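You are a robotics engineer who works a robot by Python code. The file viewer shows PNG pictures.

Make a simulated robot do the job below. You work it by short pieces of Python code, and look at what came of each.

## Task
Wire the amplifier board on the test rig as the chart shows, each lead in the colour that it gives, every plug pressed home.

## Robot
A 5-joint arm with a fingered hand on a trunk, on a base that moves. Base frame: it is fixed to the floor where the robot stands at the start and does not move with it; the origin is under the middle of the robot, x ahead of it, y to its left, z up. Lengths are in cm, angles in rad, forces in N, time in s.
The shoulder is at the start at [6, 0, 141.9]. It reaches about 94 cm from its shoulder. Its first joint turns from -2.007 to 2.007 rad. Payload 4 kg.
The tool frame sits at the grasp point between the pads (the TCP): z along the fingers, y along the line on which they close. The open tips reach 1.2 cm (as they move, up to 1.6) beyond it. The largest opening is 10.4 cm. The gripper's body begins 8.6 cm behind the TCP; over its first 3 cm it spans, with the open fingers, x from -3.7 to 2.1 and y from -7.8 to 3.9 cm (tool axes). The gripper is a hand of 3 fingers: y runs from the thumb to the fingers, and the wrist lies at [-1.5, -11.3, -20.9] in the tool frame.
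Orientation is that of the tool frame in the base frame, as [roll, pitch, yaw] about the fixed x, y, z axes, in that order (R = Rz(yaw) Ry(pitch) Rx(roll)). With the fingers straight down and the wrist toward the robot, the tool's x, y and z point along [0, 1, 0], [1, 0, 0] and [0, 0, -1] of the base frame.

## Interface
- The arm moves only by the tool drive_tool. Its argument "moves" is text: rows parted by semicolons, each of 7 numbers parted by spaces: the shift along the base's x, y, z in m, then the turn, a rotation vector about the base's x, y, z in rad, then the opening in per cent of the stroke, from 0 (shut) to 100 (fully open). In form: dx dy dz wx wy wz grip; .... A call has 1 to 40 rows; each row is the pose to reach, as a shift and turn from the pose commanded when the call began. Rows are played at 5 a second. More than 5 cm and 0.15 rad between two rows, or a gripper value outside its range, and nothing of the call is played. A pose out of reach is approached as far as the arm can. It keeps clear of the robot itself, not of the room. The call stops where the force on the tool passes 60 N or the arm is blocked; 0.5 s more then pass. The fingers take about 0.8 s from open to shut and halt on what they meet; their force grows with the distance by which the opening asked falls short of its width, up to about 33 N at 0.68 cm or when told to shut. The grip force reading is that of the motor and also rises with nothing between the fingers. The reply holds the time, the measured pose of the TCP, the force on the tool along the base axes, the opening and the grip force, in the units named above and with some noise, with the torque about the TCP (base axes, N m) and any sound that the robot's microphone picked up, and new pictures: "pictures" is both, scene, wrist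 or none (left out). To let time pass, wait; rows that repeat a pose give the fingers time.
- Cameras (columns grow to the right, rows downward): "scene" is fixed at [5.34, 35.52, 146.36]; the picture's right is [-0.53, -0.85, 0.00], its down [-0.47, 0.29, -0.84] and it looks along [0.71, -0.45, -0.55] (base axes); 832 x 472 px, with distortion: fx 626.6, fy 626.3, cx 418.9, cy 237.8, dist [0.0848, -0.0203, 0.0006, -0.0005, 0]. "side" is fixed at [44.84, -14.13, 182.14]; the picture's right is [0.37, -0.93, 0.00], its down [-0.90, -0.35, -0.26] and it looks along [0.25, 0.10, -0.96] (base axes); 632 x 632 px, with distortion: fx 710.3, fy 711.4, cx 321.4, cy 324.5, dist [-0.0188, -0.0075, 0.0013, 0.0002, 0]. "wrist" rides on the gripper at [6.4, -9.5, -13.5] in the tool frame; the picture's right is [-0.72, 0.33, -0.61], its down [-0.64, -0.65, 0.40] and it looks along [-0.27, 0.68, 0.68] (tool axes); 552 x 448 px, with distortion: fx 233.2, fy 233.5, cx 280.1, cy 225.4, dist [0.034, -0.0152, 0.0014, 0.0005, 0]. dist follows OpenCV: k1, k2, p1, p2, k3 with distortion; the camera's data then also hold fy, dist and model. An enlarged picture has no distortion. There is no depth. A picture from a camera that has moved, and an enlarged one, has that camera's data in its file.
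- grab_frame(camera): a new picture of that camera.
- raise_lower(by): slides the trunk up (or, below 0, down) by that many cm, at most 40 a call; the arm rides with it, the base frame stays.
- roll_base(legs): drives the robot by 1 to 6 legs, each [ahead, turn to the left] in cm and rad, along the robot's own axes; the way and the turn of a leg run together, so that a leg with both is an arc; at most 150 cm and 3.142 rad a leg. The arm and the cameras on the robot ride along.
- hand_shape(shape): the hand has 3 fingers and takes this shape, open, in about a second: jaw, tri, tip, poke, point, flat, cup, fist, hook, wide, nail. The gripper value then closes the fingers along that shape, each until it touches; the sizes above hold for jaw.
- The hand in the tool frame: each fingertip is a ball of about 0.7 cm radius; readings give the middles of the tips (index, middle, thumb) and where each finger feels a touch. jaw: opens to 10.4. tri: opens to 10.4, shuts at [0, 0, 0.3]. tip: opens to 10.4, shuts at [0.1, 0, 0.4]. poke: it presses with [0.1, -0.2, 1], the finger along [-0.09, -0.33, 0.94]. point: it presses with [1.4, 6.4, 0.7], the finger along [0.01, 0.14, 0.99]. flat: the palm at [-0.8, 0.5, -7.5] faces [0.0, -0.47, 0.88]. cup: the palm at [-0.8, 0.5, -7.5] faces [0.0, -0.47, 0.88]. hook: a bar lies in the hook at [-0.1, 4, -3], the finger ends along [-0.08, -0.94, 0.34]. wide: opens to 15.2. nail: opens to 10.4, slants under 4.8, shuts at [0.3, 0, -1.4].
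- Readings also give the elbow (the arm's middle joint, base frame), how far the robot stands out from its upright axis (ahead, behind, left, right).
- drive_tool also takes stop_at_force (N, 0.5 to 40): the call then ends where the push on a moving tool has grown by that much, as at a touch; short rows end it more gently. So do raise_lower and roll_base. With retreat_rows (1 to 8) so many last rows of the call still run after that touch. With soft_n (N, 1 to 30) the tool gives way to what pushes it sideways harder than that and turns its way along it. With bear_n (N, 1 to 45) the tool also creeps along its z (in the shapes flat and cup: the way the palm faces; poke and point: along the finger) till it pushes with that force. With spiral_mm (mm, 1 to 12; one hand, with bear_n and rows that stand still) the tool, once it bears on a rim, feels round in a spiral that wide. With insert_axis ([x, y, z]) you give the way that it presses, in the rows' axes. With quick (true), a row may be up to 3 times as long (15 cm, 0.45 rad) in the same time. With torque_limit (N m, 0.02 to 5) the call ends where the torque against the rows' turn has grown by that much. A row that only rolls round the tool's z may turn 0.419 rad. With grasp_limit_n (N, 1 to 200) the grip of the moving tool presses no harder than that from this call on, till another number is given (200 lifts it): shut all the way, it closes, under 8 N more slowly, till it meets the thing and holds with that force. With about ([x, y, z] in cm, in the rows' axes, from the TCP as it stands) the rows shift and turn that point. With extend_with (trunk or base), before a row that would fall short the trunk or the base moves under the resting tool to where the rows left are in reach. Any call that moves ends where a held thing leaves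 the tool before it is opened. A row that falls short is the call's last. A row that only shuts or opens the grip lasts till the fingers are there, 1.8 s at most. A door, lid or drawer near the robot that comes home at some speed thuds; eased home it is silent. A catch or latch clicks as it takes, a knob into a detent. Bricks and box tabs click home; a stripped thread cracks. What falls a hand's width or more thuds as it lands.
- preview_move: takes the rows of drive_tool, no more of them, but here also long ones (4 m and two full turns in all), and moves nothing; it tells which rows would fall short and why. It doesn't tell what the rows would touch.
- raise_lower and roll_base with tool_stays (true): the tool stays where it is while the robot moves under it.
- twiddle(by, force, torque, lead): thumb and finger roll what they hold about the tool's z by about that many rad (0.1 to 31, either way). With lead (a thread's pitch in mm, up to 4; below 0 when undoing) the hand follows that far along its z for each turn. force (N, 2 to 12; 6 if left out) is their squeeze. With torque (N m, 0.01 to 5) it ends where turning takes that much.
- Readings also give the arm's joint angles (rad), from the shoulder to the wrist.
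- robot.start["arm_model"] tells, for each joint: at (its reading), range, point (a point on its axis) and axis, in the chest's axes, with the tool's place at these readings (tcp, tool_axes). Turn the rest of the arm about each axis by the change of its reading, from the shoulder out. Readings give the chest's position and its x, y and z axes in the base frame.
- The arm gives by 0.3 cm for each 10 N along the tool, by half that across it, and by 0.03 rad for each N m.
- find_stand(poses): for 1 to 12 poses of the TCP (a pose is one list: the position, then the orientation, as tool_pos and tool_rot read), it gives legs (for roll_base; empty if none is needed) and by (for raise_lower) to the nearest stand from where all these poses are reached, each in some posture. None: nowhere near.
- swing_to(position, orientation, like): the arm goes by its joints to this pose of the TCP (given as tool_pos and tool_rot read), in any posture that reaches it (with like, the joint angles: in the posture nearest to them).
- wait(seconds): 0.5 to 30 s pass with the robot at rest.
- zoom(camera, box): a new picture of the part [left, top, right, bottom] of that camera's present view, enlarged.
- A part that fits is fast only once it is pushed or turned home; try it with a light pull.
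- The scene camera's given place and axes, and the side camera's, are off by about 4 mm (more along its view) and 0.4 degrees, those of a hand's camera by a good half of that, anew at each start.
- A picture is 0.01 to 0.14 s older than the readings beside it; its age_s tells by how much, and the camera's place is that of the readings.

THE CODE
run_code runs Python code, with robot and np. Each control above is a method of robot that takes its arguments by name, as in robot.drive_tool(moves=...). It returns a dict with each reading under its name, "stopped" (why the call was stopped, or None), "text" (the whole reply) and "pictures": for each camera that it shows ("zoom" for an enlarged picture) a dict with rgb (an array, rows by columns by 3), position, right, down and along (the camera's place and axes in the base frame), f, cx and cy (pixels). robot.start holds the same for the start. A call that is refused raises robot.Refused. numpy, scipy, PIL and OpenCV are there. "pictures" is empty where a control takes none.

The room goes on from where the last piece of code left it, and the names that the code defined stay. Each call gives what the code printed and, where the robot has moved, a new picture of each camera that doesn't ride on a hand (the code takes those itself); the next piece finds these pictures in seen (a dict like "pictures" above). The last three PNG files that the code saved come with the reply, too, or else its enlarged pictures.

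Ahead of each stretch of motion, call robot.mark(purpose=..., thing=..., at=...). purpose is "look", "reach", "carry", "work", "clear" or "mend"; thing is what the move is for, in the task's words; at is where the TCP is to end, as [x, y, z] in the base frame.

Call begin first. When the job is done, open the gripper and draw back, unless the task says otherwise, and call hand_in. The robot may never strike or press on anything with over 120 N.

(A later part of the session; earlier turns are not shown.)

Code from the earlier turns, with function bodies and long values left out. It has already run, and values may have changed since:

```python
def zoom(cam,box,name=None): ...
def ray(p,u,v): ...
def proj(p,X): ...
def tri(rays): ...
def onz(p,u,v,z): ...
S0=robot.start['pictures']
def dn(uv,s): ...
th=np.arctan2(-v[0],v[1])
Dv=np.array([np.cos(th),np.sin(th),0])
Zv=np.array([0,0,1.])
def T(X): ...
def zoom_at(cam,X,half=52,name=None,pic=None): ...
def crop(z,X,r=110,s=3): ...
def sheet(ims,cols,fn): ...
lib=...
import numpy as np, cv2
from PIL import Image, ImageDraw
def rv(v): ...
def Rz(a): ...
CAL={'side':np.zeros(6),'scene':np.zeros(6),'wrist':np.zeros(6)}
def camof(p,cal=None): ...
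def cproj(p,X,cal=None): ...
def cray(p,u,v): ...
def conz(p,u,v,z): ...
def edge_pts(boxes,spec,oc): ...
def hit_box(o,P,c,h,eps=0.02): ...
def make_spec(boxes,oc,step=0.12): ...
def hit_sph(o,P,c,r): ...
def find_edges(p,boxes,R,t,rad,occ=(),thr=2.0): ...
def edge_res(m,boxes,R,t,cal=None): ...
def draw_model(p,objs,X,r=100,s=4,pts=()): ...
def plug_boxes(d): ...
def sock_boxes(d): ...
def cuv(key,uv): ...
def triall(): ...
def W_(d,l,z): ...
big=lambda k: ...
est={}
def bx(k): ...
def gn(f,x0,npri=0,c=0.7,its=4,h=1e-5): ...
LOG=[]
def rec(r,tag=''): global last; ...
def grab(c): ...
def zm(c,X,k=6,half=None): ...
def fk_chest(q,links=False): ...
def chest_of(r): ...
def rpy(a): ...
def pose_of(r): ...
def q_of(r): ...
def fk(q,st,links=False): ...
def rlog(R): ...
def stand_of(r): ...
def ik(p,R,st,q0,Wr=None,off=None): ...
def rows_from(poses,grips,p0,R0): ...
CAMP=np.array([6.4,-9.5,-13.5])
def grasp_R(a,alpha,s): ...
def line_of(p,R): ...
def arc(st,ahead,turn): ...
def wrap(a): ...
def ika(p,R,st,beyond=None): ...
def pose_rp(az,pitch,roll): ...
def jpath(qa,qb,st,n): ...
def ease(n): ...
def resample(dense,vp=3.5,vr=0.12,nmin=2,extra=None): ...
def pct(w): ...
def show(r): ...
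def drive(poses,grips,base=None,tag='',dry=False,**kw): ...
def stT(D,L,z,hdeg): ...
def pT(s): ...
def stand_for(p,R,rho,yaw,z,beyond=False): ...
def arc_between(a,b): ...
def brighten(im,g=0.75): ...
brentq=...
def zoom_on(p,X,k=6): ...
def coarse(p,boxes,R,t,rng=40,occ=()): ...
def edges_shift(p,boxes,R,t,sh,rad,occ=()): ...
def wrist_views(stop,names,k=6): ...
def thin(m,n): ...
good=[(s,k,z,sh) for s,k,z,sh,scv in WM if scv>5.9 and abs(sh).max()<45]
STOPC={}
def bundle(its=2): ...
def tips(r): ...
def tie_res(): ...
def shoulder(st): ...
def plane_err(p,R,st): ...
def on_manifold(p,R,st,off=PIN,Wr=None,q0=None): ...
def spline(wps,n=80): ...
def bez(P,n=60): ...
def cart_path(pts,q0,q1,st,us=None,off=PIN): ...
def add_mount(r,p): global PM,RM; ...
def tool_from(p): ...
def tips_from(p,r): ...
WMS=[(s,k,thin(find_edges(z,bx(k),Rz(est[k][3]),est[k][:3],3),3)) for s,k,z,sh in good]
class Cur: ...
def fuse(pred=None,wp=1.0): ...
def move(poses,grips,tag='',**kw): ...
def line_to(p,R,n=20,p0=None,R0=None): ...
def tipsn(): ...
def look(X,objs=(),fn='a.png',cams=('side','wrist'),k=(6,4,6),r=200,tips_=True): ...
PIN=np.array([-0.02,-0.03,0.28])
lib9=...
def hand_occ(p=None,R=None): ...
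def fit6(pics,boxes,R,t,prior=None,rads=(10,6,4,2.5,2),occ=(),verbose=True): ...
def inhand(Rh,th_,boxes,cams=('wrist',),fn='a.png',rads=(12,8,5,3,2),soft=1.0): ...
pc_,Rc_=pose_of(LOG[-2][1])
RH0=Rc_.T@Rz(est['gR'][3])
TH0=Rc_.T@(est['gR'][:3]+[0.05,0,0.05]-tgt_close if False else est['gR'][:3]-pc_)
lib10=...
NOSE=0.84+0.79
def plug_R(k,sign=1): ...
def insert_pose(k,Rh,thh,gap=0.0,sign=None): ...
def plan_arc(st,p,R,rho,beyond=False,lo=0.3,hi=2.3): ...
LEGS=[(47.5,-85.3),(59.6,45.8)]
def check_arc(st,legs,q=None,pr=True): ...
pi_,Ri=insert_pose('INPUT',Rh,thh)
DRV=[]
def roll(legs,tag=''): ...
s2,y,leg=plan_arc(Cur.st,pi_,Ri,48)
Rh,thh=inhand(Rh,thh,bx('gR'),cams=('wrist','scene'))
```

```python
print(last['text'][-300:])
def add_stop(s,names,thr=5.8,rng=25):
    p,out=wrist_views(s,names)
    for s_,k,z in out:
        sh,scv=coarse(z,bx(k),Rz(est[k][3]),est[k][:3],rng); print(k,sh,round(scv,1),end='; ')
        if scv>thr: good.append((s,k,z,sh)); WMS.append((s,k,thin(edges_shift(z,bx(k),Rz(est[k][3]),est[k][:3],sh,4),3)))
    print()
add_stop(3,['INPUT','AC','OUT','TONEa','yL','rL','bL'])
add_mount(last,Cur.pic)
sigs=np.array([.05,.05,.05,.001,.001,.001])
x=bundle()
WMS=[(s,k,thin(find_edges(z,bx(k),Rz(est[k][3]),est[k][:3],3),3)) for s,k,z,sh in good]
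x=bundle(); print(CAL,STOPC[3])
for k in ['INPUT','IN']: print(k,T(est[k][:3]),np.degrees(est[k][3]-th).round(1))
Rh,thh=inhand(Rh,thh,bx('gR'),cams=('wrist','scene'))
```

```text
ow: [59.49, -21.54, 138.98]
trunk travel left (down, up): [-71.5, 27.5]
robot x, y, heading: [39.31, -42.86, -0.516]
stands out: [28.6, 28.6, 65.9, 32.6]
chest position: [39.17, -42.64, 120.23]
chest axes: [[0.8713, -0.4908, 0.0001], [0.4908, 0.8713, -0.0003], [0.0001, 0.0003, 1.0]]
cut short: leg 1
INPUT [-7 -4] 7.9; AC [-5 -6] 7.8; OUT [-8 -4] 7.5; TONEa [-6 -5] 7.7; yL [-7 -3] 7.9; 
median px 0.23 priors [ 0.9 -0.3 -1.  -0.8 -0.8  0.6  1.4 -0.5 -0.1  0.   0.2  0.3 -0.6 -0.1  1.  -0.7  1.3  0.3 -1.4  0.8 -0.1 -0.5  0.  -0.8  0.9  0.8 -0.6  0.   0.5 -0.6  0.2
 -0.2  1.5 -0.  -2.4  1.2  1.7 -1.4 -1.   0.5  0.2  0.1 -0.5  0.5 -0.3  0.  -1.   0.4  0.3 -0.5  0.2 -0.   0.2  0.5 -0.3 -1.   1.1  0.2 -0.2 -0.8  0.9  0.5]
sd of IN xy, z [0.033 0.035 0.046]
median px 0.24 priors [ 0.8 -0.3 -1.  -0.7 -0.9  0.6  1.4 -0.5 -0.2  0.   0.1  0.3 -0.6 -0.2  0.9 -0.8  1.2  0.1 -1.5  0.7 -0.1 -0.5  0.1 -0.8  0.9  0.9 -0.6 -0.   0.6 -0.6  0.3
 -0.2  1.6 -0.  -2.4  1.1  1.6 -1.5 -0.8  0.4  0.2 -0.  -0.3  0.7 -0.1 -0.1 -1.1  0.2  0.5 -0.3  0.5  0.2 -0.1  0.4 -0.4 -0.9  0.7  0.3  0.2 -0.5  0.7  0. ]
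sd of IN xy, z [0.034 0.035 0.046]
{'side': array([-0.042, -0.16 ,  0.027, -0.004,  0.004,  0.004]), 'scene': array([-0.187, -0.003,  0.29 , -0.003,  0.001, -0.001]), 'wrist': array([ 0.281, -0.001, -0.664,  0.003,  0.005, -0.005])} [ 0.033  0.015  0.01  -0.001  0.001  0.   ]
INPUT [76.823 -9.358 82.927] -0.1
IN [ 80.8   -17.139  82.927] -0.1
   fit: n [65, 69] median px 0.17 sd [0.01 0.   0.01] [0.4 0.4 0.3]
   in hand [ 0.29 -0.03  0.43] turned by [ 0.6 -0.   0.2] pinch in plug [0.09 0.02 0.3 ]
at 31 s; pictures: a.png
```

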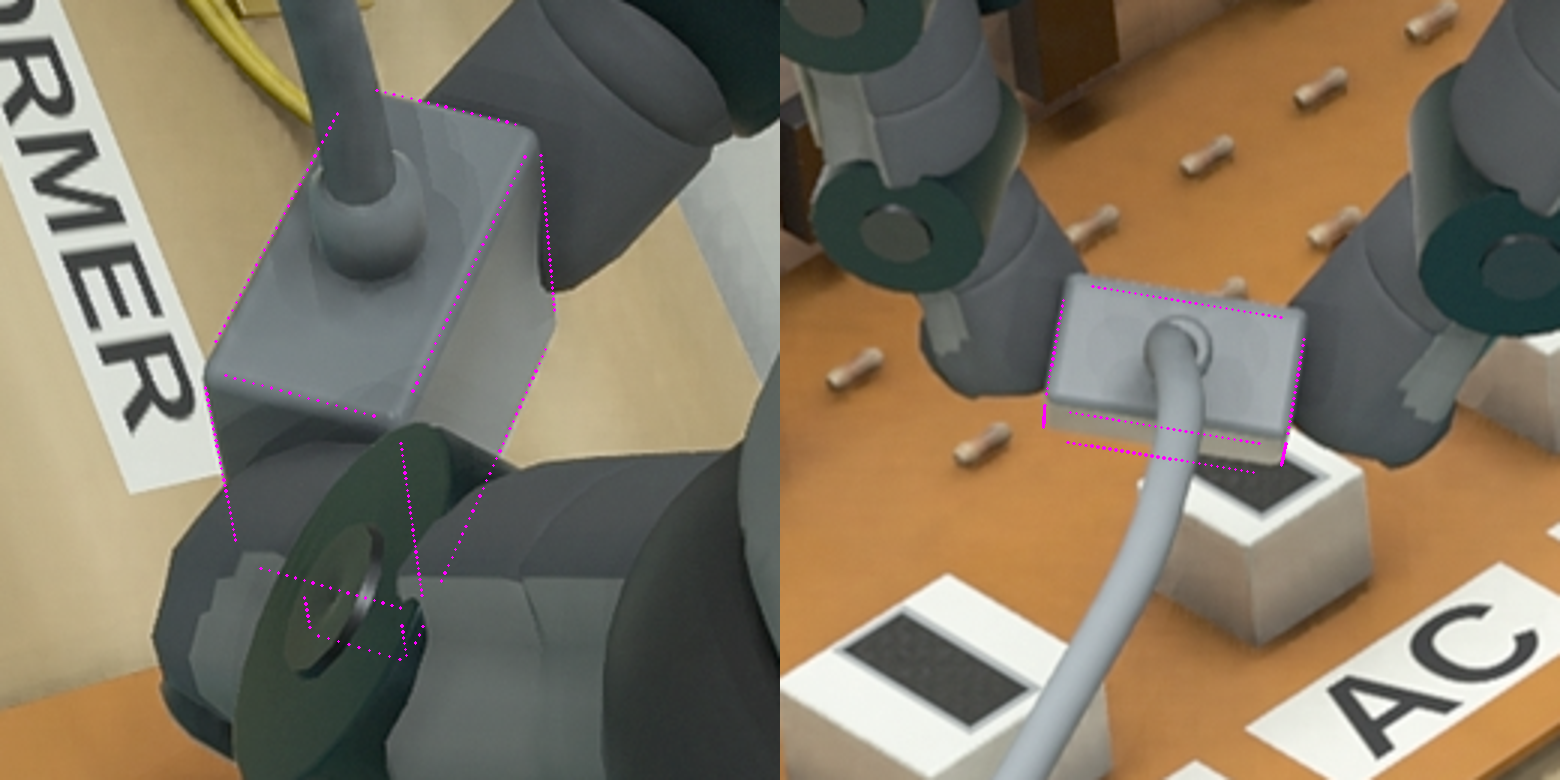

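```python
lib=lib.replace("c=CAL[p['cam']] if cal is None else cal","c=(CAL[p['cam']]+p.get('dcal',0)) if cal is None else cal").replace("CAL={'side':np.zeros(6),'scene':np.zeros(6),'wrist':np.zeros(6)}\n","")
exec(lib)
lib11=r'''
def localize(names,occ_extra=(),thr=5.0):
    """refine the tool's pose from the sockets that the hand camera sees"""
    p=grab('wrist'); ms=[]; occ=hand_occ()+list(occ_extra)
    for k in names:
        z=zoom_on(p,est[k][:3],6)
        if z is None: continue
        sh,scv=coarse(z,bx(k),Rz(est[k][3]),est[k][:3],16,occ)
        if scv>thr: ms.append((k,z,edges_shift(z,bx(k),Rz(est[k][3]),est[k][:3],sh,3,occ)))
    ms=[(k,z,m) for k,z,m in ms if len(m['spec'])>15]
    if not ms: print('   no socket seen'); Cur.dcal=np.zeros(6); return
    for k,z,m in ms: m['W']=edge_pts(bx(k),m['spec'],m['oc'])@Rz(est[k][3]).T+est[k][:3]
    def f(x): return np.concatenate([0.5*((cproj(z,m['W'],CAL['wrist']+x)-m['uv'])*m['nr']).sum(1)*m['wt'] for k,z,m in ms]+[x/np.array([.06,.06,.06,.001,.001,.001])])
    x,res,C=gn(f,np.zeros(6),6,c=3,its=1); x,res,C=gn(f,x,6,c=0.5,its=2); Cur.dcal=x
    _,R=camof(p,np.zeros(6)); p2=dict(p); p2['position']=np.array(p['position'])+R@x[:3]; R2=R@rv(x[3:]); p2['right'],p2['down'],p2['along']=R2.T
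    a,B=tool_from(p2); print('   localize',[k for k,z,m in ms],'px',(2*np.median(abs(res[:-6]))).round(2),'tool moved by',T(a-Cur.p).round(2)); Cur.st[:3]+=a-Cur.p; Cur.p,Cur.R=a,B
_grab0=grab
def grab(c):
    p=robot.grab_frame(camera=c)['pictures'][c]; p['cam']=c; return p
_zoom_on0=zoom_on
def zoom_on(p,X,k=6):
    z=_zoom_on0(p,X,k)
    if z is not None and z['cam']=='wrist' and getattr(Cur,'dcal',None) is not None: z['dcal']=Cur.dcal
    return z
_fuse0=fuse
def fuse(pred=None,wp=1.0):
    Cur.dcal=None; return _fuse0(pred,wp)
def plug_report(k,Rh,thh):
    R=Cur.R@Rh; tip=Cur.p+Cur.R@thh+R[:,0]*NOSE; sign=1 if R[:,1]@Dv>0 else -1
    print('   tip minus socket (D,L,z)',T(tip-est[k][:3]).round(2),'turn off (about D,L,z) deg',np.degrees(T(rlog(R@plug_R(k,sign).T))).round(1)); return tip
def ins_target(k,Rh,thh,gap,Wr=None):
    """reachable pose with the nose's tip gap above the socket"""
    p,R=insert_pose(k,Rh,thh,gap); off=thh+Rh[:,0]*NOSE
    (a,B),q,e,er=on_manifold(est[k][:3]+[0,0,gap],R,Cur.st,off,Wr); return (a,B),q,er
'''
open('lib11.py','w').write(lib11); exec(lib11)
Cur.dcal=None
localize(['INPUT','AC','OUT','TONEa'])
Rh,thh=inhand(Rh,thh,bx('gR'),cams=('wrist','scene'),fn=None)
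(ph,Rhv),q1,er=ins_target('INPUT',Rh,thh,1.0); print(q1,np.degrees(T(er)))
P_=Cur.p+Cur.R@PIN; Pt=ph+Rhv@PIN
us=np.clip(np.linspace(0,1,60)/0.9,0,1); us=us*us*(3-2*us)
dense,qs=cart_path(bez([P_,Pt+[0,0,4.5],Pt]),Cur.q,q1,Cur.st,us)
poses,us=resample(dense,1.6,0.12)
robot.mark(purpose='carry',thing='grey lead plug',at=ph.round(1).tolist())
r=move(poses,0,'hover INPUT')
localize(['INPUT','IN','TR','AC'])
Rh,thh=inhand(Rh,thh,bx('gR'),cams=('wrist','scene','side'))
tip=plug_report('INPUT',Rh,thh)
```

```text
localize ['INPUT', 'AC', 'OUT', 'TONEa'] px 0.28 tool moved by [-0.02 -0.03  0.02]
   fit: n [64, 88] median px 0.21 sd [0.01 0.   0.01] [0.3 0.3 0.3]
   in hand [0.22 0.   0.41] turned by [-0.  -0.1  0.1] pinch in plug [ 0.06 -0.01  0.24]
[-1.536  1.124  1.639 -0.576  0.983] [-0.349 -0.303 -0.621]
t 34.4 stopped None TCP(D,L,z) [76.83 -9.79 85.61] F [-0.2 -0.4  0.1] tq [0.0, 0.0, 0.05] w 1.87 gf 14.4 q [-1.538  1.124  1.642 -0.583  0.983] stand [ 24.14 -52.45 120.04] -47.25
    fingertips: [[0.05, 1.44, 0.3], [-0.91, -0.24, -5.95], [-0.05, -1.58, 0.28]]
    touch: [[-0.06, 1.0, 0.26], -, [0.04, -1.01, 0.26]]
    joints allow a turn about the tool's z of: [0.0, 0.0]
    off aim [ 0.04 -0.07 -0.03] [ 0.02 -0.11 -0.03]
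   no socket seen
   fit: n [59, 117, 39] median px 0.38 sd [0.01 0.   0.01] [0.3 0.4 0.3]
   in hand [0.1  0.11 0.43] turned by [ 0.2 -0.6 -2.4] pinch in plug [-0.03 -0.12  0.16]
   tip minus socket (D,L,z) [ 0.2  -0.16  0.88] turn off (about D,L,z) deg [-1.  -1.9  1.3]
at 36 s; pictures: scene, side, a.png
```

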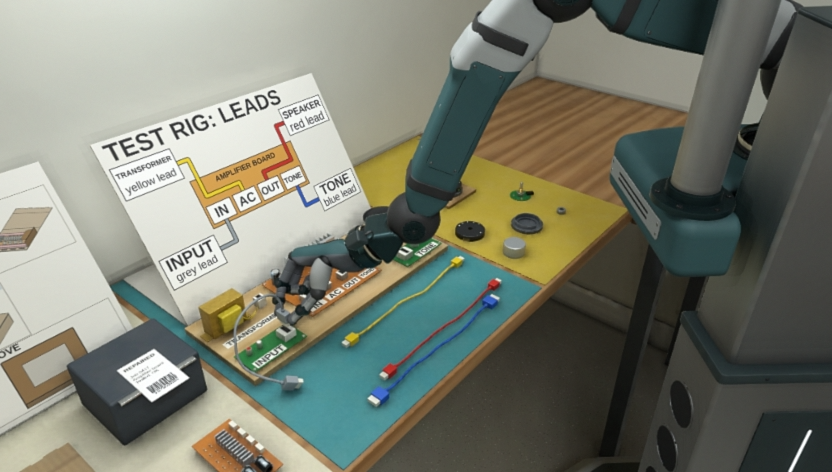

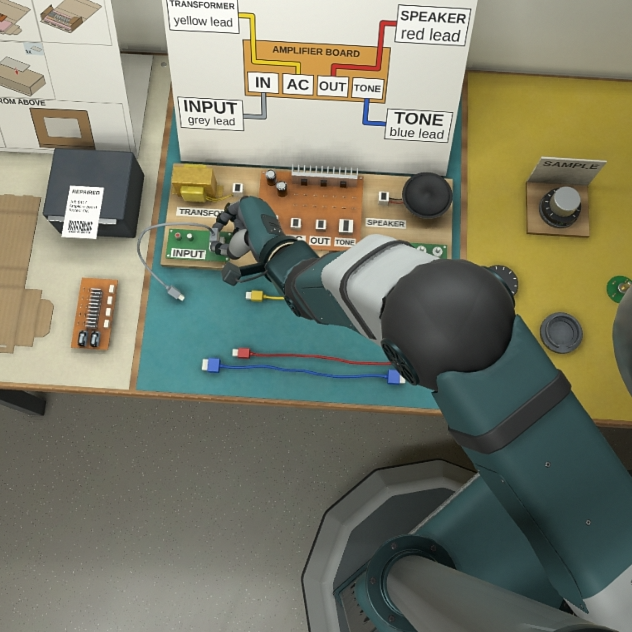

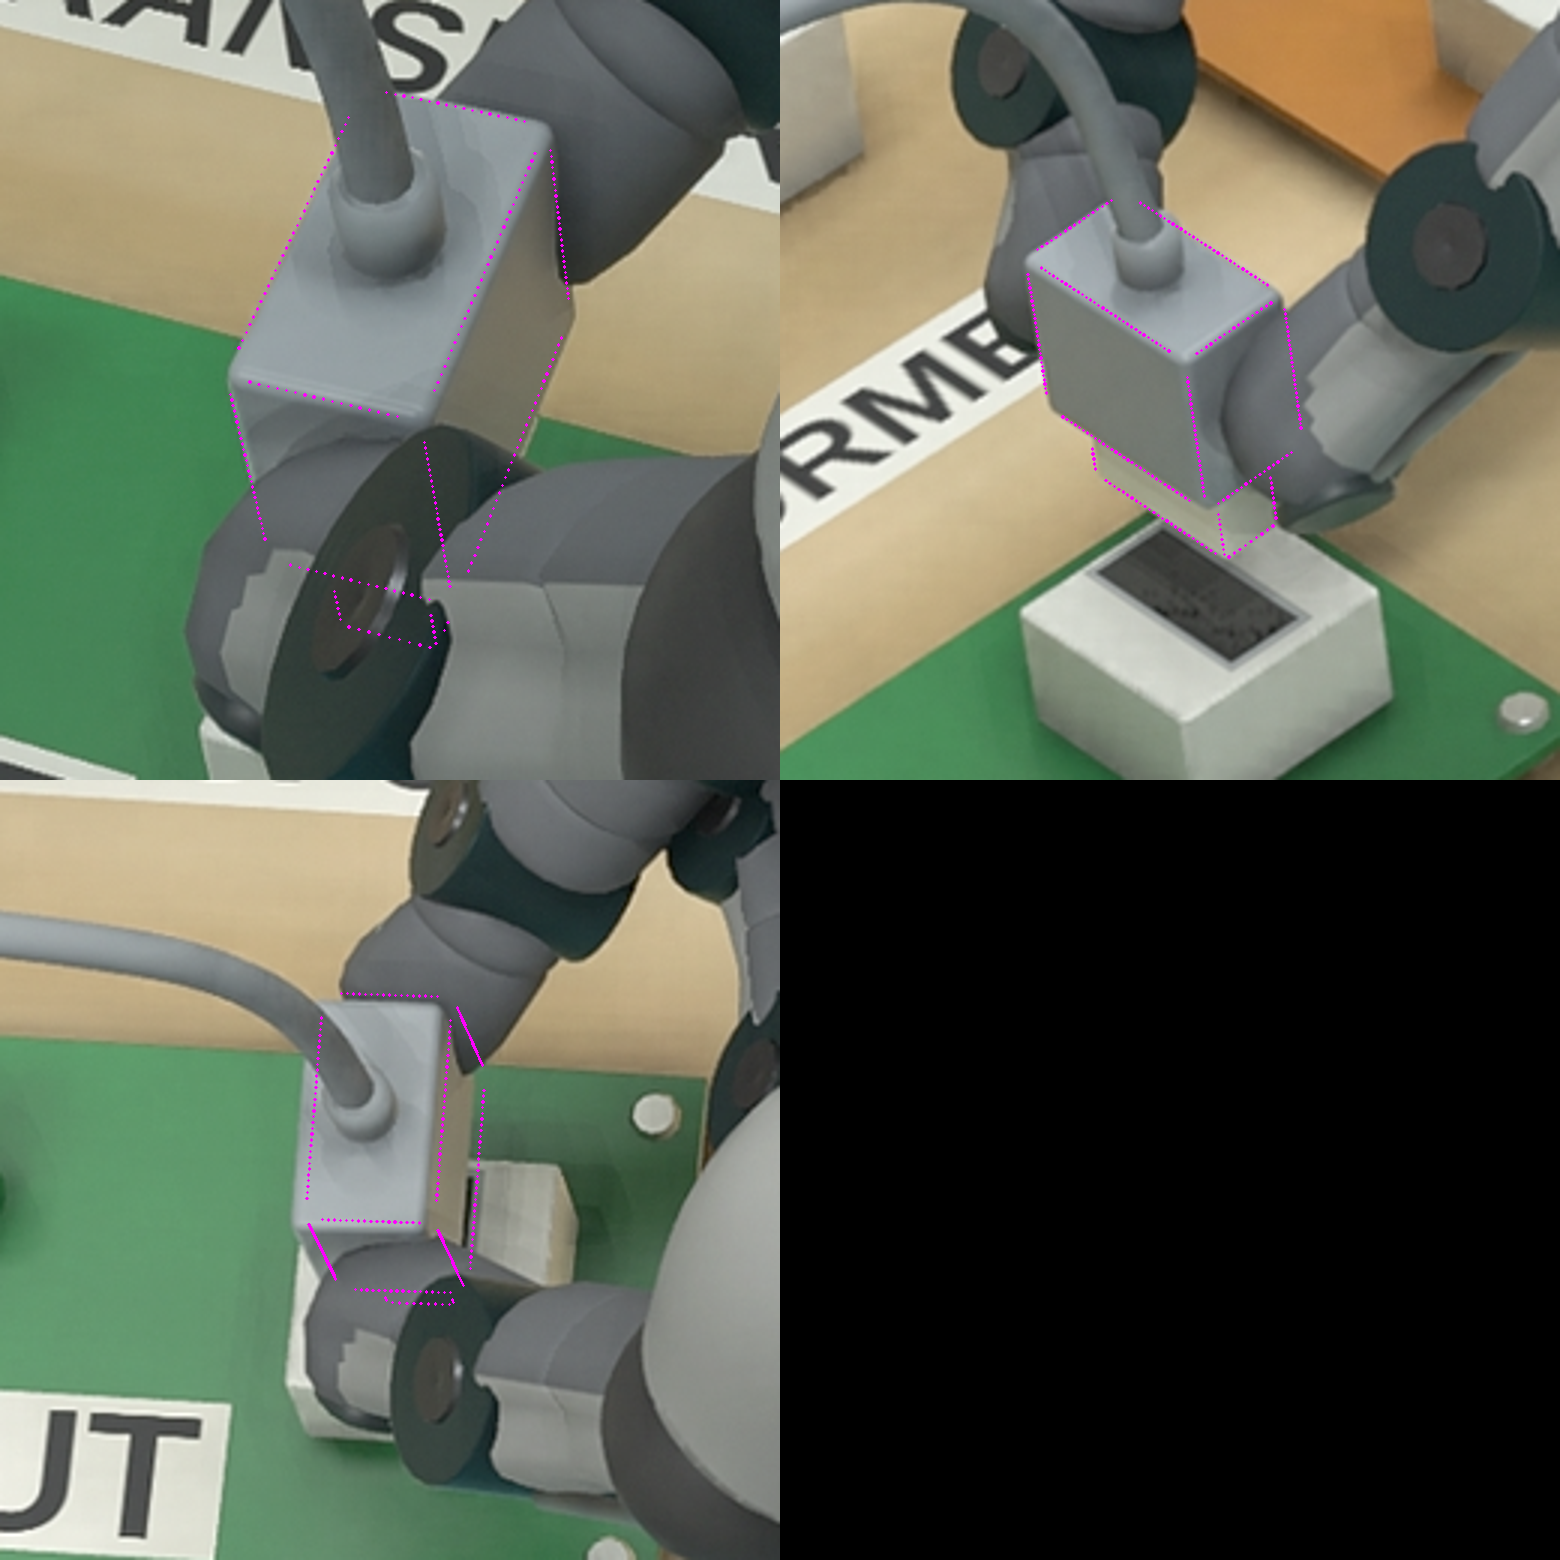

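```python
lib12=r'''
def set_wrist(z,p,R):
    z['position']=p+R@CAMP; M=R@RM; z['right'],z['down'],z['along']=M.T; z['_R']=M; z.pop('dcal',None)
def measure(Rh,thh,boxes,cams=('wrist','scene','side'),socks=(),fn='a.png',rads=(12,8,5,3,2,2),soft=1.0,target=None,occ_more=()):
    """joint fit of the tool's pose and of the plug in the fingers"""
    p0,R0=Cur.p.copy(),Cur.R.copy(); p,R=p0,R0; Rh0,th0_=Rh,thh
    X=p+R@(thh+Rh[:,0]*0.4); fr={c:grab(c) for c in set(cams)|({'wrist'} if socks else set())}
    pics=[z for z in (zoom_on(fr[c],X,6 if c!='wrist' else 5) for c in cams) if z is not None]
    sp=[(k,z) for k,z in ((k,zoom_on(fr['wrist'],est[k][:3],6)) for k in socks) if z is not None]
    ft=[np.array(last['fingertips'][i]) for i in (0,2)]; mid=ft[0]*0.52+ft[1]*0.48; ax=int(np.argmax(abs(Rh[1])))
    def setall(p,R):
        for z in pics+[z for k,z in sp]:
            if z['cam']=='wrist': set_wrist(z,p,R)
    setall(p,R)
    occ0=hand_occ(p,R)+[(p+R@thh,1.2)]
    sp=[(k,z) for k,z in sp if coarse(z,bx(k),Rz(est[k][3]),est[k][:3],14,occ0)[1]>5.3]
    for rad in rads:
        setall(p,R); occ=hand_occ(p,R)+list(occ_more); Rp,tp=R@Rh,p+R@thh
        ms=[find_edges(z,boxes,Rp,tp,rad,occ) for z in pics]; ms=[m for m in ms if len(m['spec'])>8]
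        for m in ms: m['P']=edge_pts(boxes,m['spec'],m['oc'])
        ss=[(k,find_edges(z,bx(k),Rz(est[k][3]),est[k][:3],rad,occ0)) for k,z in sp]; ss=[(k,m) for k,m in ss if len(m['spec'])>15]
        for k,m in ss: m['W']=edge_pts(bx(k),m['spec'],m['oc'])@Rz(est[k][3]).T+est[k][:3]
        def un(x): return p+x[:3],rv(x[3:6])@R,thh+x[6:9],rv(x[9:])@Rh
        def f(x):
            a,A,b,B=un(x); setall(a,A); Rp,tp=A@B,a+A@b
            out=[((cproj(m['p'],m['P']@Rp.T+tp)-m['uv'])*m['nr']).sum(1)*m['wt'] for m in ms]+[0.5*((cproj(m['p'],m['W'])-m['uv'])*m['nr']).sum(1)*m['wt'] for k,m in ss]
            return np.concatenate(out+[(a-p0)/0.07,rlog(A@R0.T)/0.001,[((mid-b)@B[:,ax])/0.05],(b-th0_)/(0.15*soft),rlog(B@Rh0.T)/(0.08*soft)])
        x,res,C=gn(f,np.zeros(12),13,c=max(rad/3,0.7),its=2); p,R,thh,Rh=un(x)
    setall(p,R); Rp,tp=R@Rh,p+R@thh
    print('   fit n',[(m['p']['cam'],len(m['spec'])) for m in ms],[k for k,m in ss],'px',np.median(abs(res[:-13])).round(2),'tool moved',T(p-p0).round(2),'in hand',thh.round(2),'turned',np.degrees(rlog(Rh@Rh0.T)).round(1),'pinch in plug',(Rh.T@(mid-thh)).round(2))
    Cur.st[:3]+=p-p0; Cur.p,Cur.R=p,R; Cur.pics=pics
    if fn:
        ims=[]
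        for z in pics:
            z2=dict(z); z2['rgb']=brighten(z['rgb']); ims.append(draw_model(z2,[(boxes,Rp,tp)],X,130,2))
        sheet(ims,len(ims),fn)
    if target: plug_report(target,Rh,thh)
    return Rh,thh
'''
open('lib12.py','w').write(lib12); exec(lib12)
Rh,thh=measure(Rh,thh,bx('gR'),target='INPUT',socks=['TR'])
```

```text
fit n [('wrist', 63), ('scene', 114), ('side', 75)] [] px 0.19 tool moved [0.03 0.04 0.01] in hand [ 0.2  -0.03  0.38] turned [ 0.3 -0.5  0.2] pinch in plug [0.08 0.01 0.2 ]
   tip minus socket (D,L,z) [ 0.07 -0.1   1.  ] turn off (about D,L,z) deg [-1.5 -1.6  1.3]
at 36 s; pictures: a.png
```

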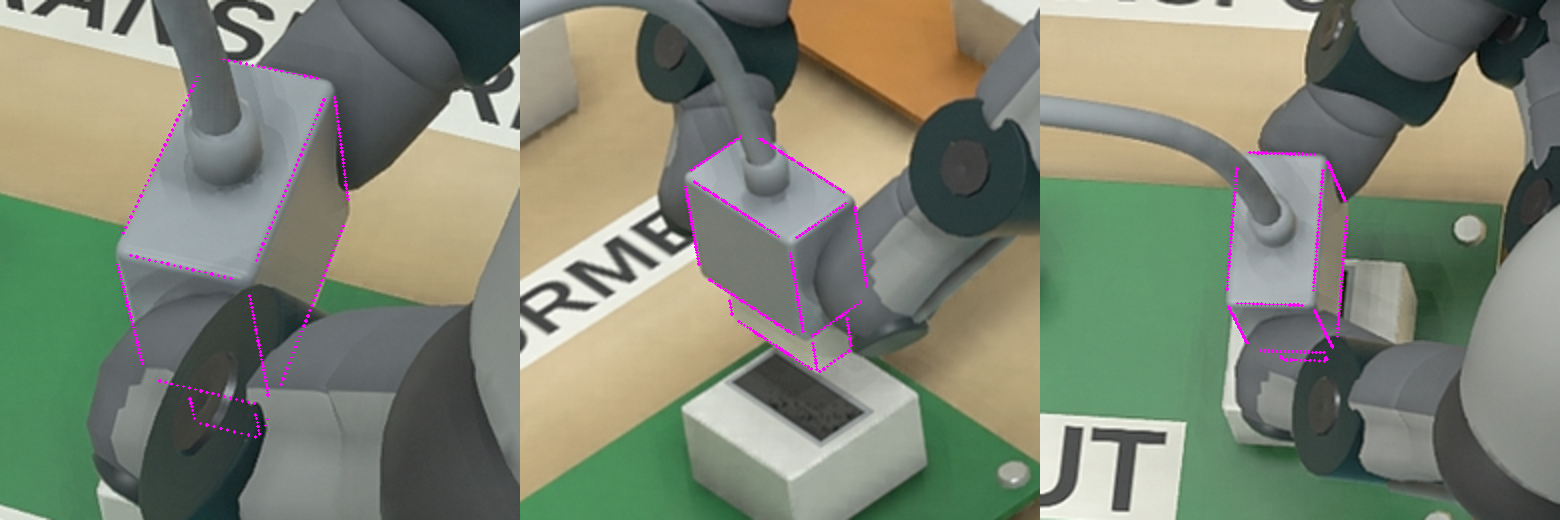

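```python
def ins_rows(k,Rh,thh,gaps):
    (a,B),q,er=ins_target(k,Rh,thh,0.0); print('   left over deg',np.degrees(T(er)).round(1))
    return [(a+[0,0,g],B) for g in gaps]
poses=ins_rows('INPUT',Rh,thh,[0.75,0.45,0.2,0.0,-0.2,-0.4,-0.6,-0.75])
robot.mark(purpose='work',thing='grey lead plug into INPUT socket',at=poses[-1][0].round(1).tolist())
r=move(poses,0,'in INPUT',stop_at_force=7)
Rh,thh=measure(Rh,thh,bx('gR')[:1],target='INPUT')
```

```text
left over deg [-0.1 -0.1 -0.1]
t 38.1 stopped stopped in row 8: the force on the tool changed by as much as was asked; the commanded pose now lies on the row's line, as far along as the tool got TCP(D,L,z) [76.9  -9.83 84.33] F [-0.3 -0.6  2.2] tq [0.01, 0.02, 0.02] w 1.61 gf 32.7 q [-1.538  1.161  1.616 -0.583  1.026] stand [ 24.26 -52.52 120.22] -47.22
    fingertips: [[0.05, 1.44, 0.3], [-0.91, -0.24, -5.95], [0.06, -1.28, 0.16]]
    touch: [[0.07, 1.1, 0.3], -, [0.06, -0.85, 0.18]]
    joints allow a turn about the tool's z of: [0.0, 0.0]
    stopped in row 8: the force on the tool changed by as much as was asked; the commanded pose now lies on the row's line, as far along as the tool got
    off aim [ 0.05 -0.08  0.42] [-0.11  0.13 -0.01]
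   fit n [('wrist', 52), ('scene', 78), ('side', 66)] [] px 0.24 tool moved [-0.06  0.06  0.04] in hand [0.27 0.05 0.36] turned [ 0.8 -1.2  1.8] pinch in plug [0.06 0.08 0.25]
   tip minus socket (D,L,z) [ 0.01 -0.01 -0.23] turn off (about D,L,z) deg [-1.3  2.  -0.8]
at 38 s; pictures: scene, side, a.png
```

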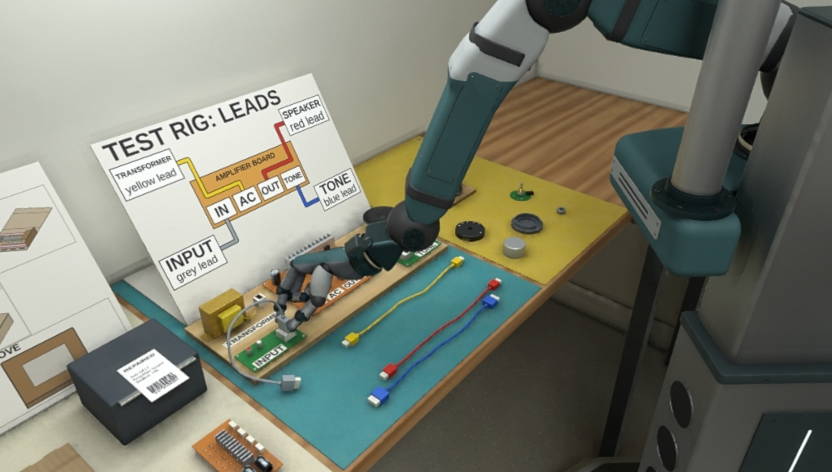

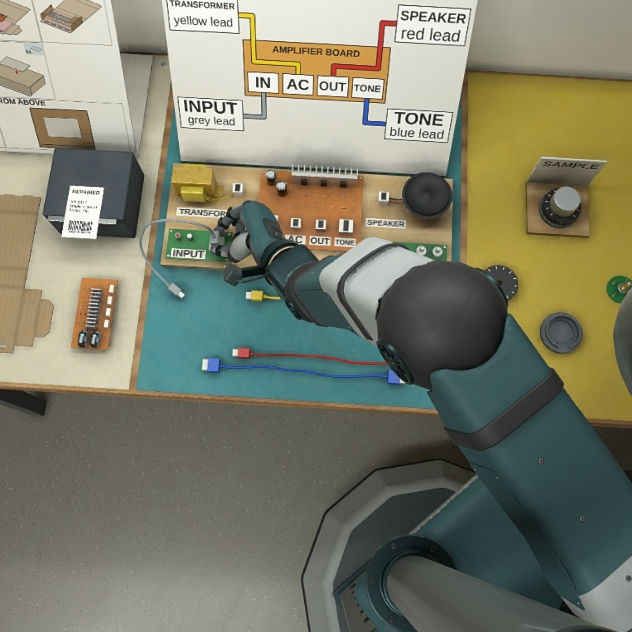

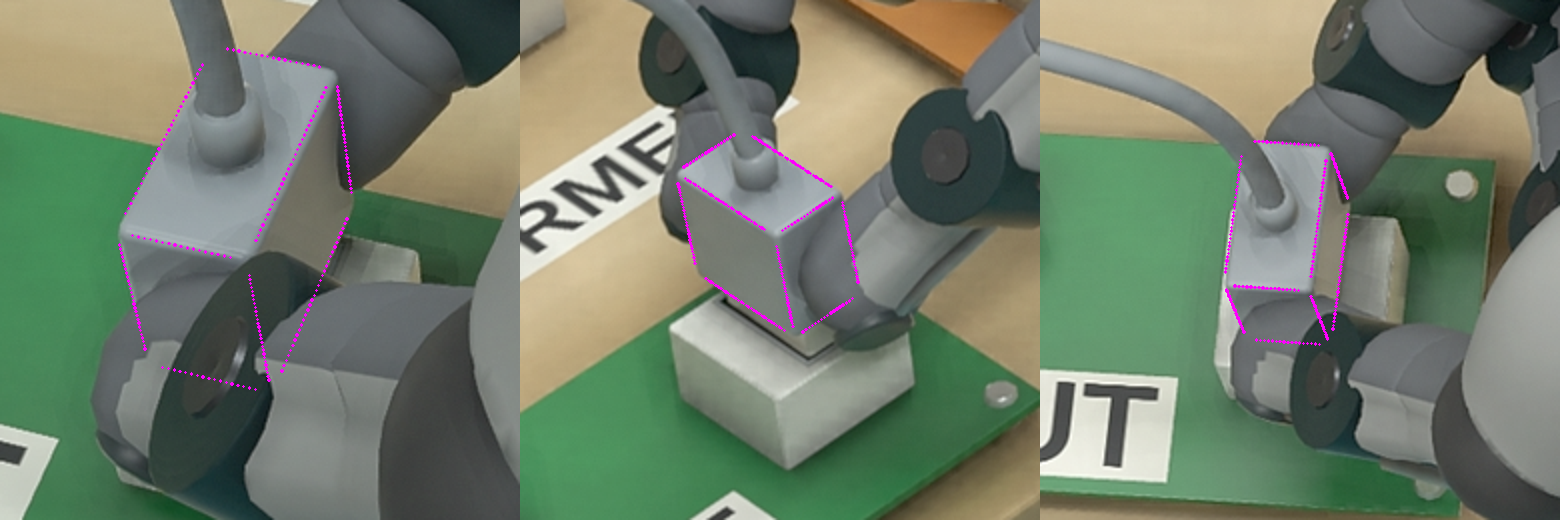

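```python
poses=[(Cur.p+[0,0,-d],Cur.R) for d in (0.2,0.4,0.55,0.7,0.85,0.95,0.95,0.95)]
robot.mark(purpose='work',thing='grey lead plug into INPUT socket',at=(Cur.p+[0,0,-0.57]).round(1).tolist())
r=move(poses,0,'press INPUT',stop_at_force=20)
Rh,thh=measure(Rh,thh,bx('gR')[:1],target='INPUT')
```

```text
t 39.8 stopped None TCP(D,L,z) [ 76.82 -10.01  83.78] F [-1.4 -1.7  8.8] tq [0.04, -0.04, 0.05] w 1.67 gf 32.6 q [-1.538  1.18   1.602 -0.595  1.028] stand [ 24.1  -52.81 120.23] -47.19
    mean force: [-0.65, -1.61, 9.03]
    fingertips: [[0.05, 1.44, 0.3], [-0.91, -0.24, -5.95], [0.13, -1.29, 0.1]]
    touch: [[0.01, 1.11, 0.32], -, [0.09, -0.88, 0.18]]
    joints allow a turn about the tool's z of: [0.0, 0.0]
    heard: snap
    off aim [ 0.1  -0.14  0.34] [ 0.25 -0.18 -0.04]
   fit n [('wrist', 53), ('scene', 88), ('side', 68)] [] px 0.27 tool moved [-0.09  0.12  0.06] in hand [0.35 0.08 0.3 ] turned [0.9 2.7 1.3] pinch in plug [0.1  0.06 0.25]
   tip minus socket (D,L,z) [ 0.01  0.05 -0.67] turn off (about D,L,z) deg [ 1.7  3.3 -1.2]
at 40 s; pictures: scene, side, a.png
```

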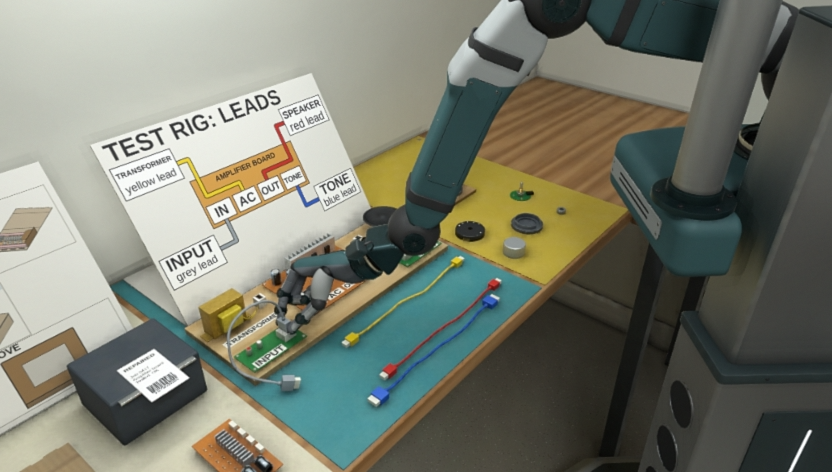

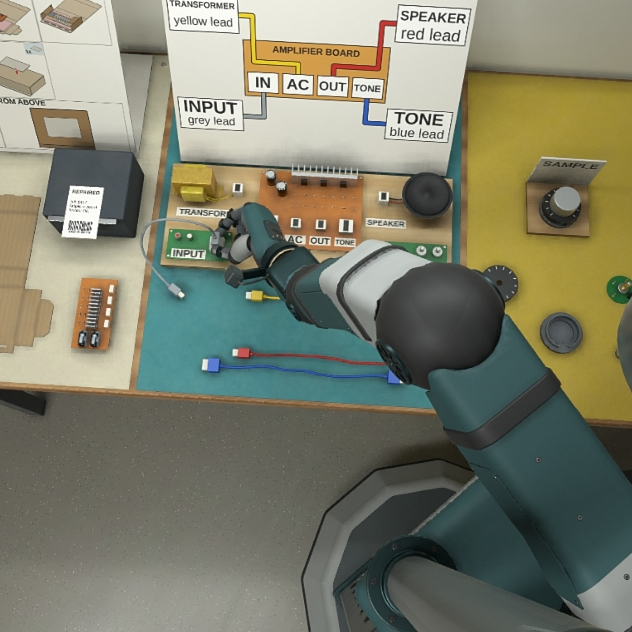

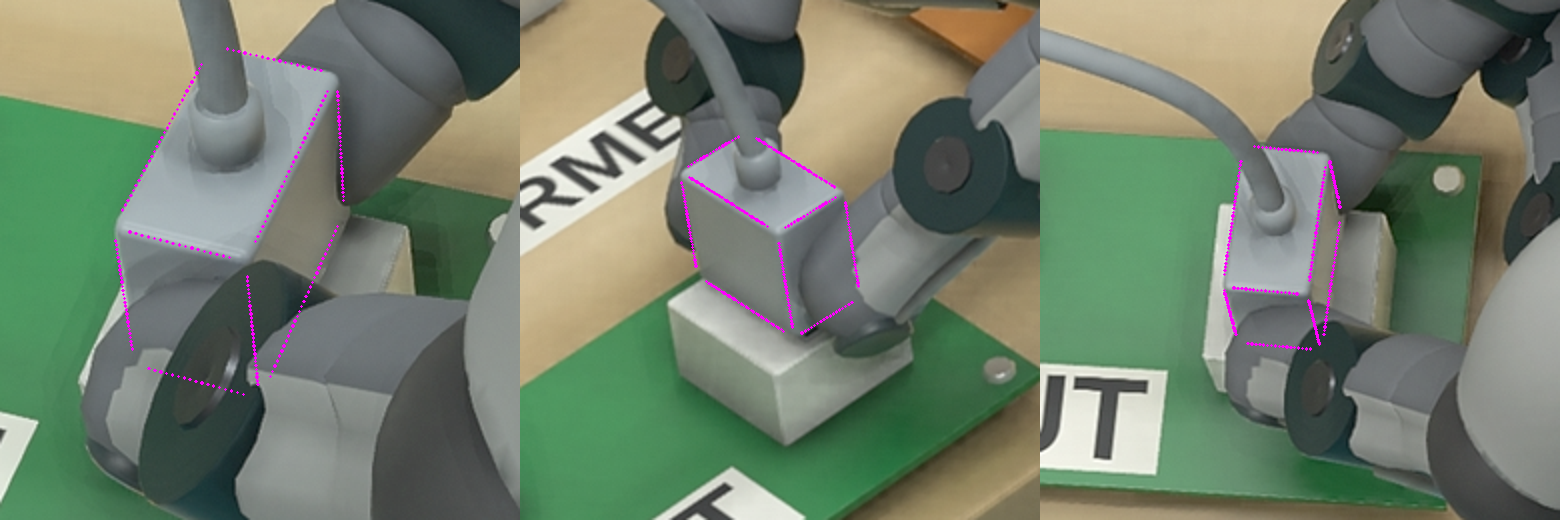

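```python
cmd=poses[-1]
robot.mark(purpose='work',thing='grey lead plug in INPUT socket',at=Cur.p.round(1).tolist())
r=drive([(cmd[0]+[0,0,d],cmd[1]) for d in (0.3,0.55,0.55,0.55)],0,cmd,'pull INPUT'); fuse(); cmd=(cmd[0]+[0,0,0.55],cmd[1])
Rh,thh=measure(Rh,thh,bx('gR')[:1],target='INPUT')
X=conz(S0['side'],177,292,80.7)
zs=look(X,[],fn='b.png',cams=('side','scene','wrist'),tips_=False)
```

```text
t 41.1 stopped None TCP(D,L,z) [76.85 -9.83 83.85] F [-1.1  0.5  1.8] tq [-0.01, 0.04, -0.02] w 1.94 gf 15.9 q [-1.538  1.175  1.606 -0.588  1.026] stand [ 24.19 -52.55 120.24] -47.21
    mean force: [-0.49, 0.07, 1.68]
    fingertips: [[0.2, 1.47, 0.37], [-0.95, -0.18, -6.02], [-0.07, -1.51, 0.19]]
    touch: [[0.24, 0.95, 0.25], -, [-0.06, -0.98, 0.16]]
    joints allow a turn about the tool's z of: [0.0, 0.0]
   fit n [('wrist', 67), ('scene', 92), ('side', 79)] [] px 0.25 tool moved [-0.05  0.04  0.01] in hand [ 0.29 -0.05  0.33] turned [-1.7  0.  -6.1] pinch in plug [0.12 0.07 0.2 ]
   tip minus socket (D,L,z) [ 0.03  0.04 -0.68] turn off (about D,L,z) deg [ 1.2 -1.9  2.1]
at 41 s; pictures: scene, side, a.png, b.png
```

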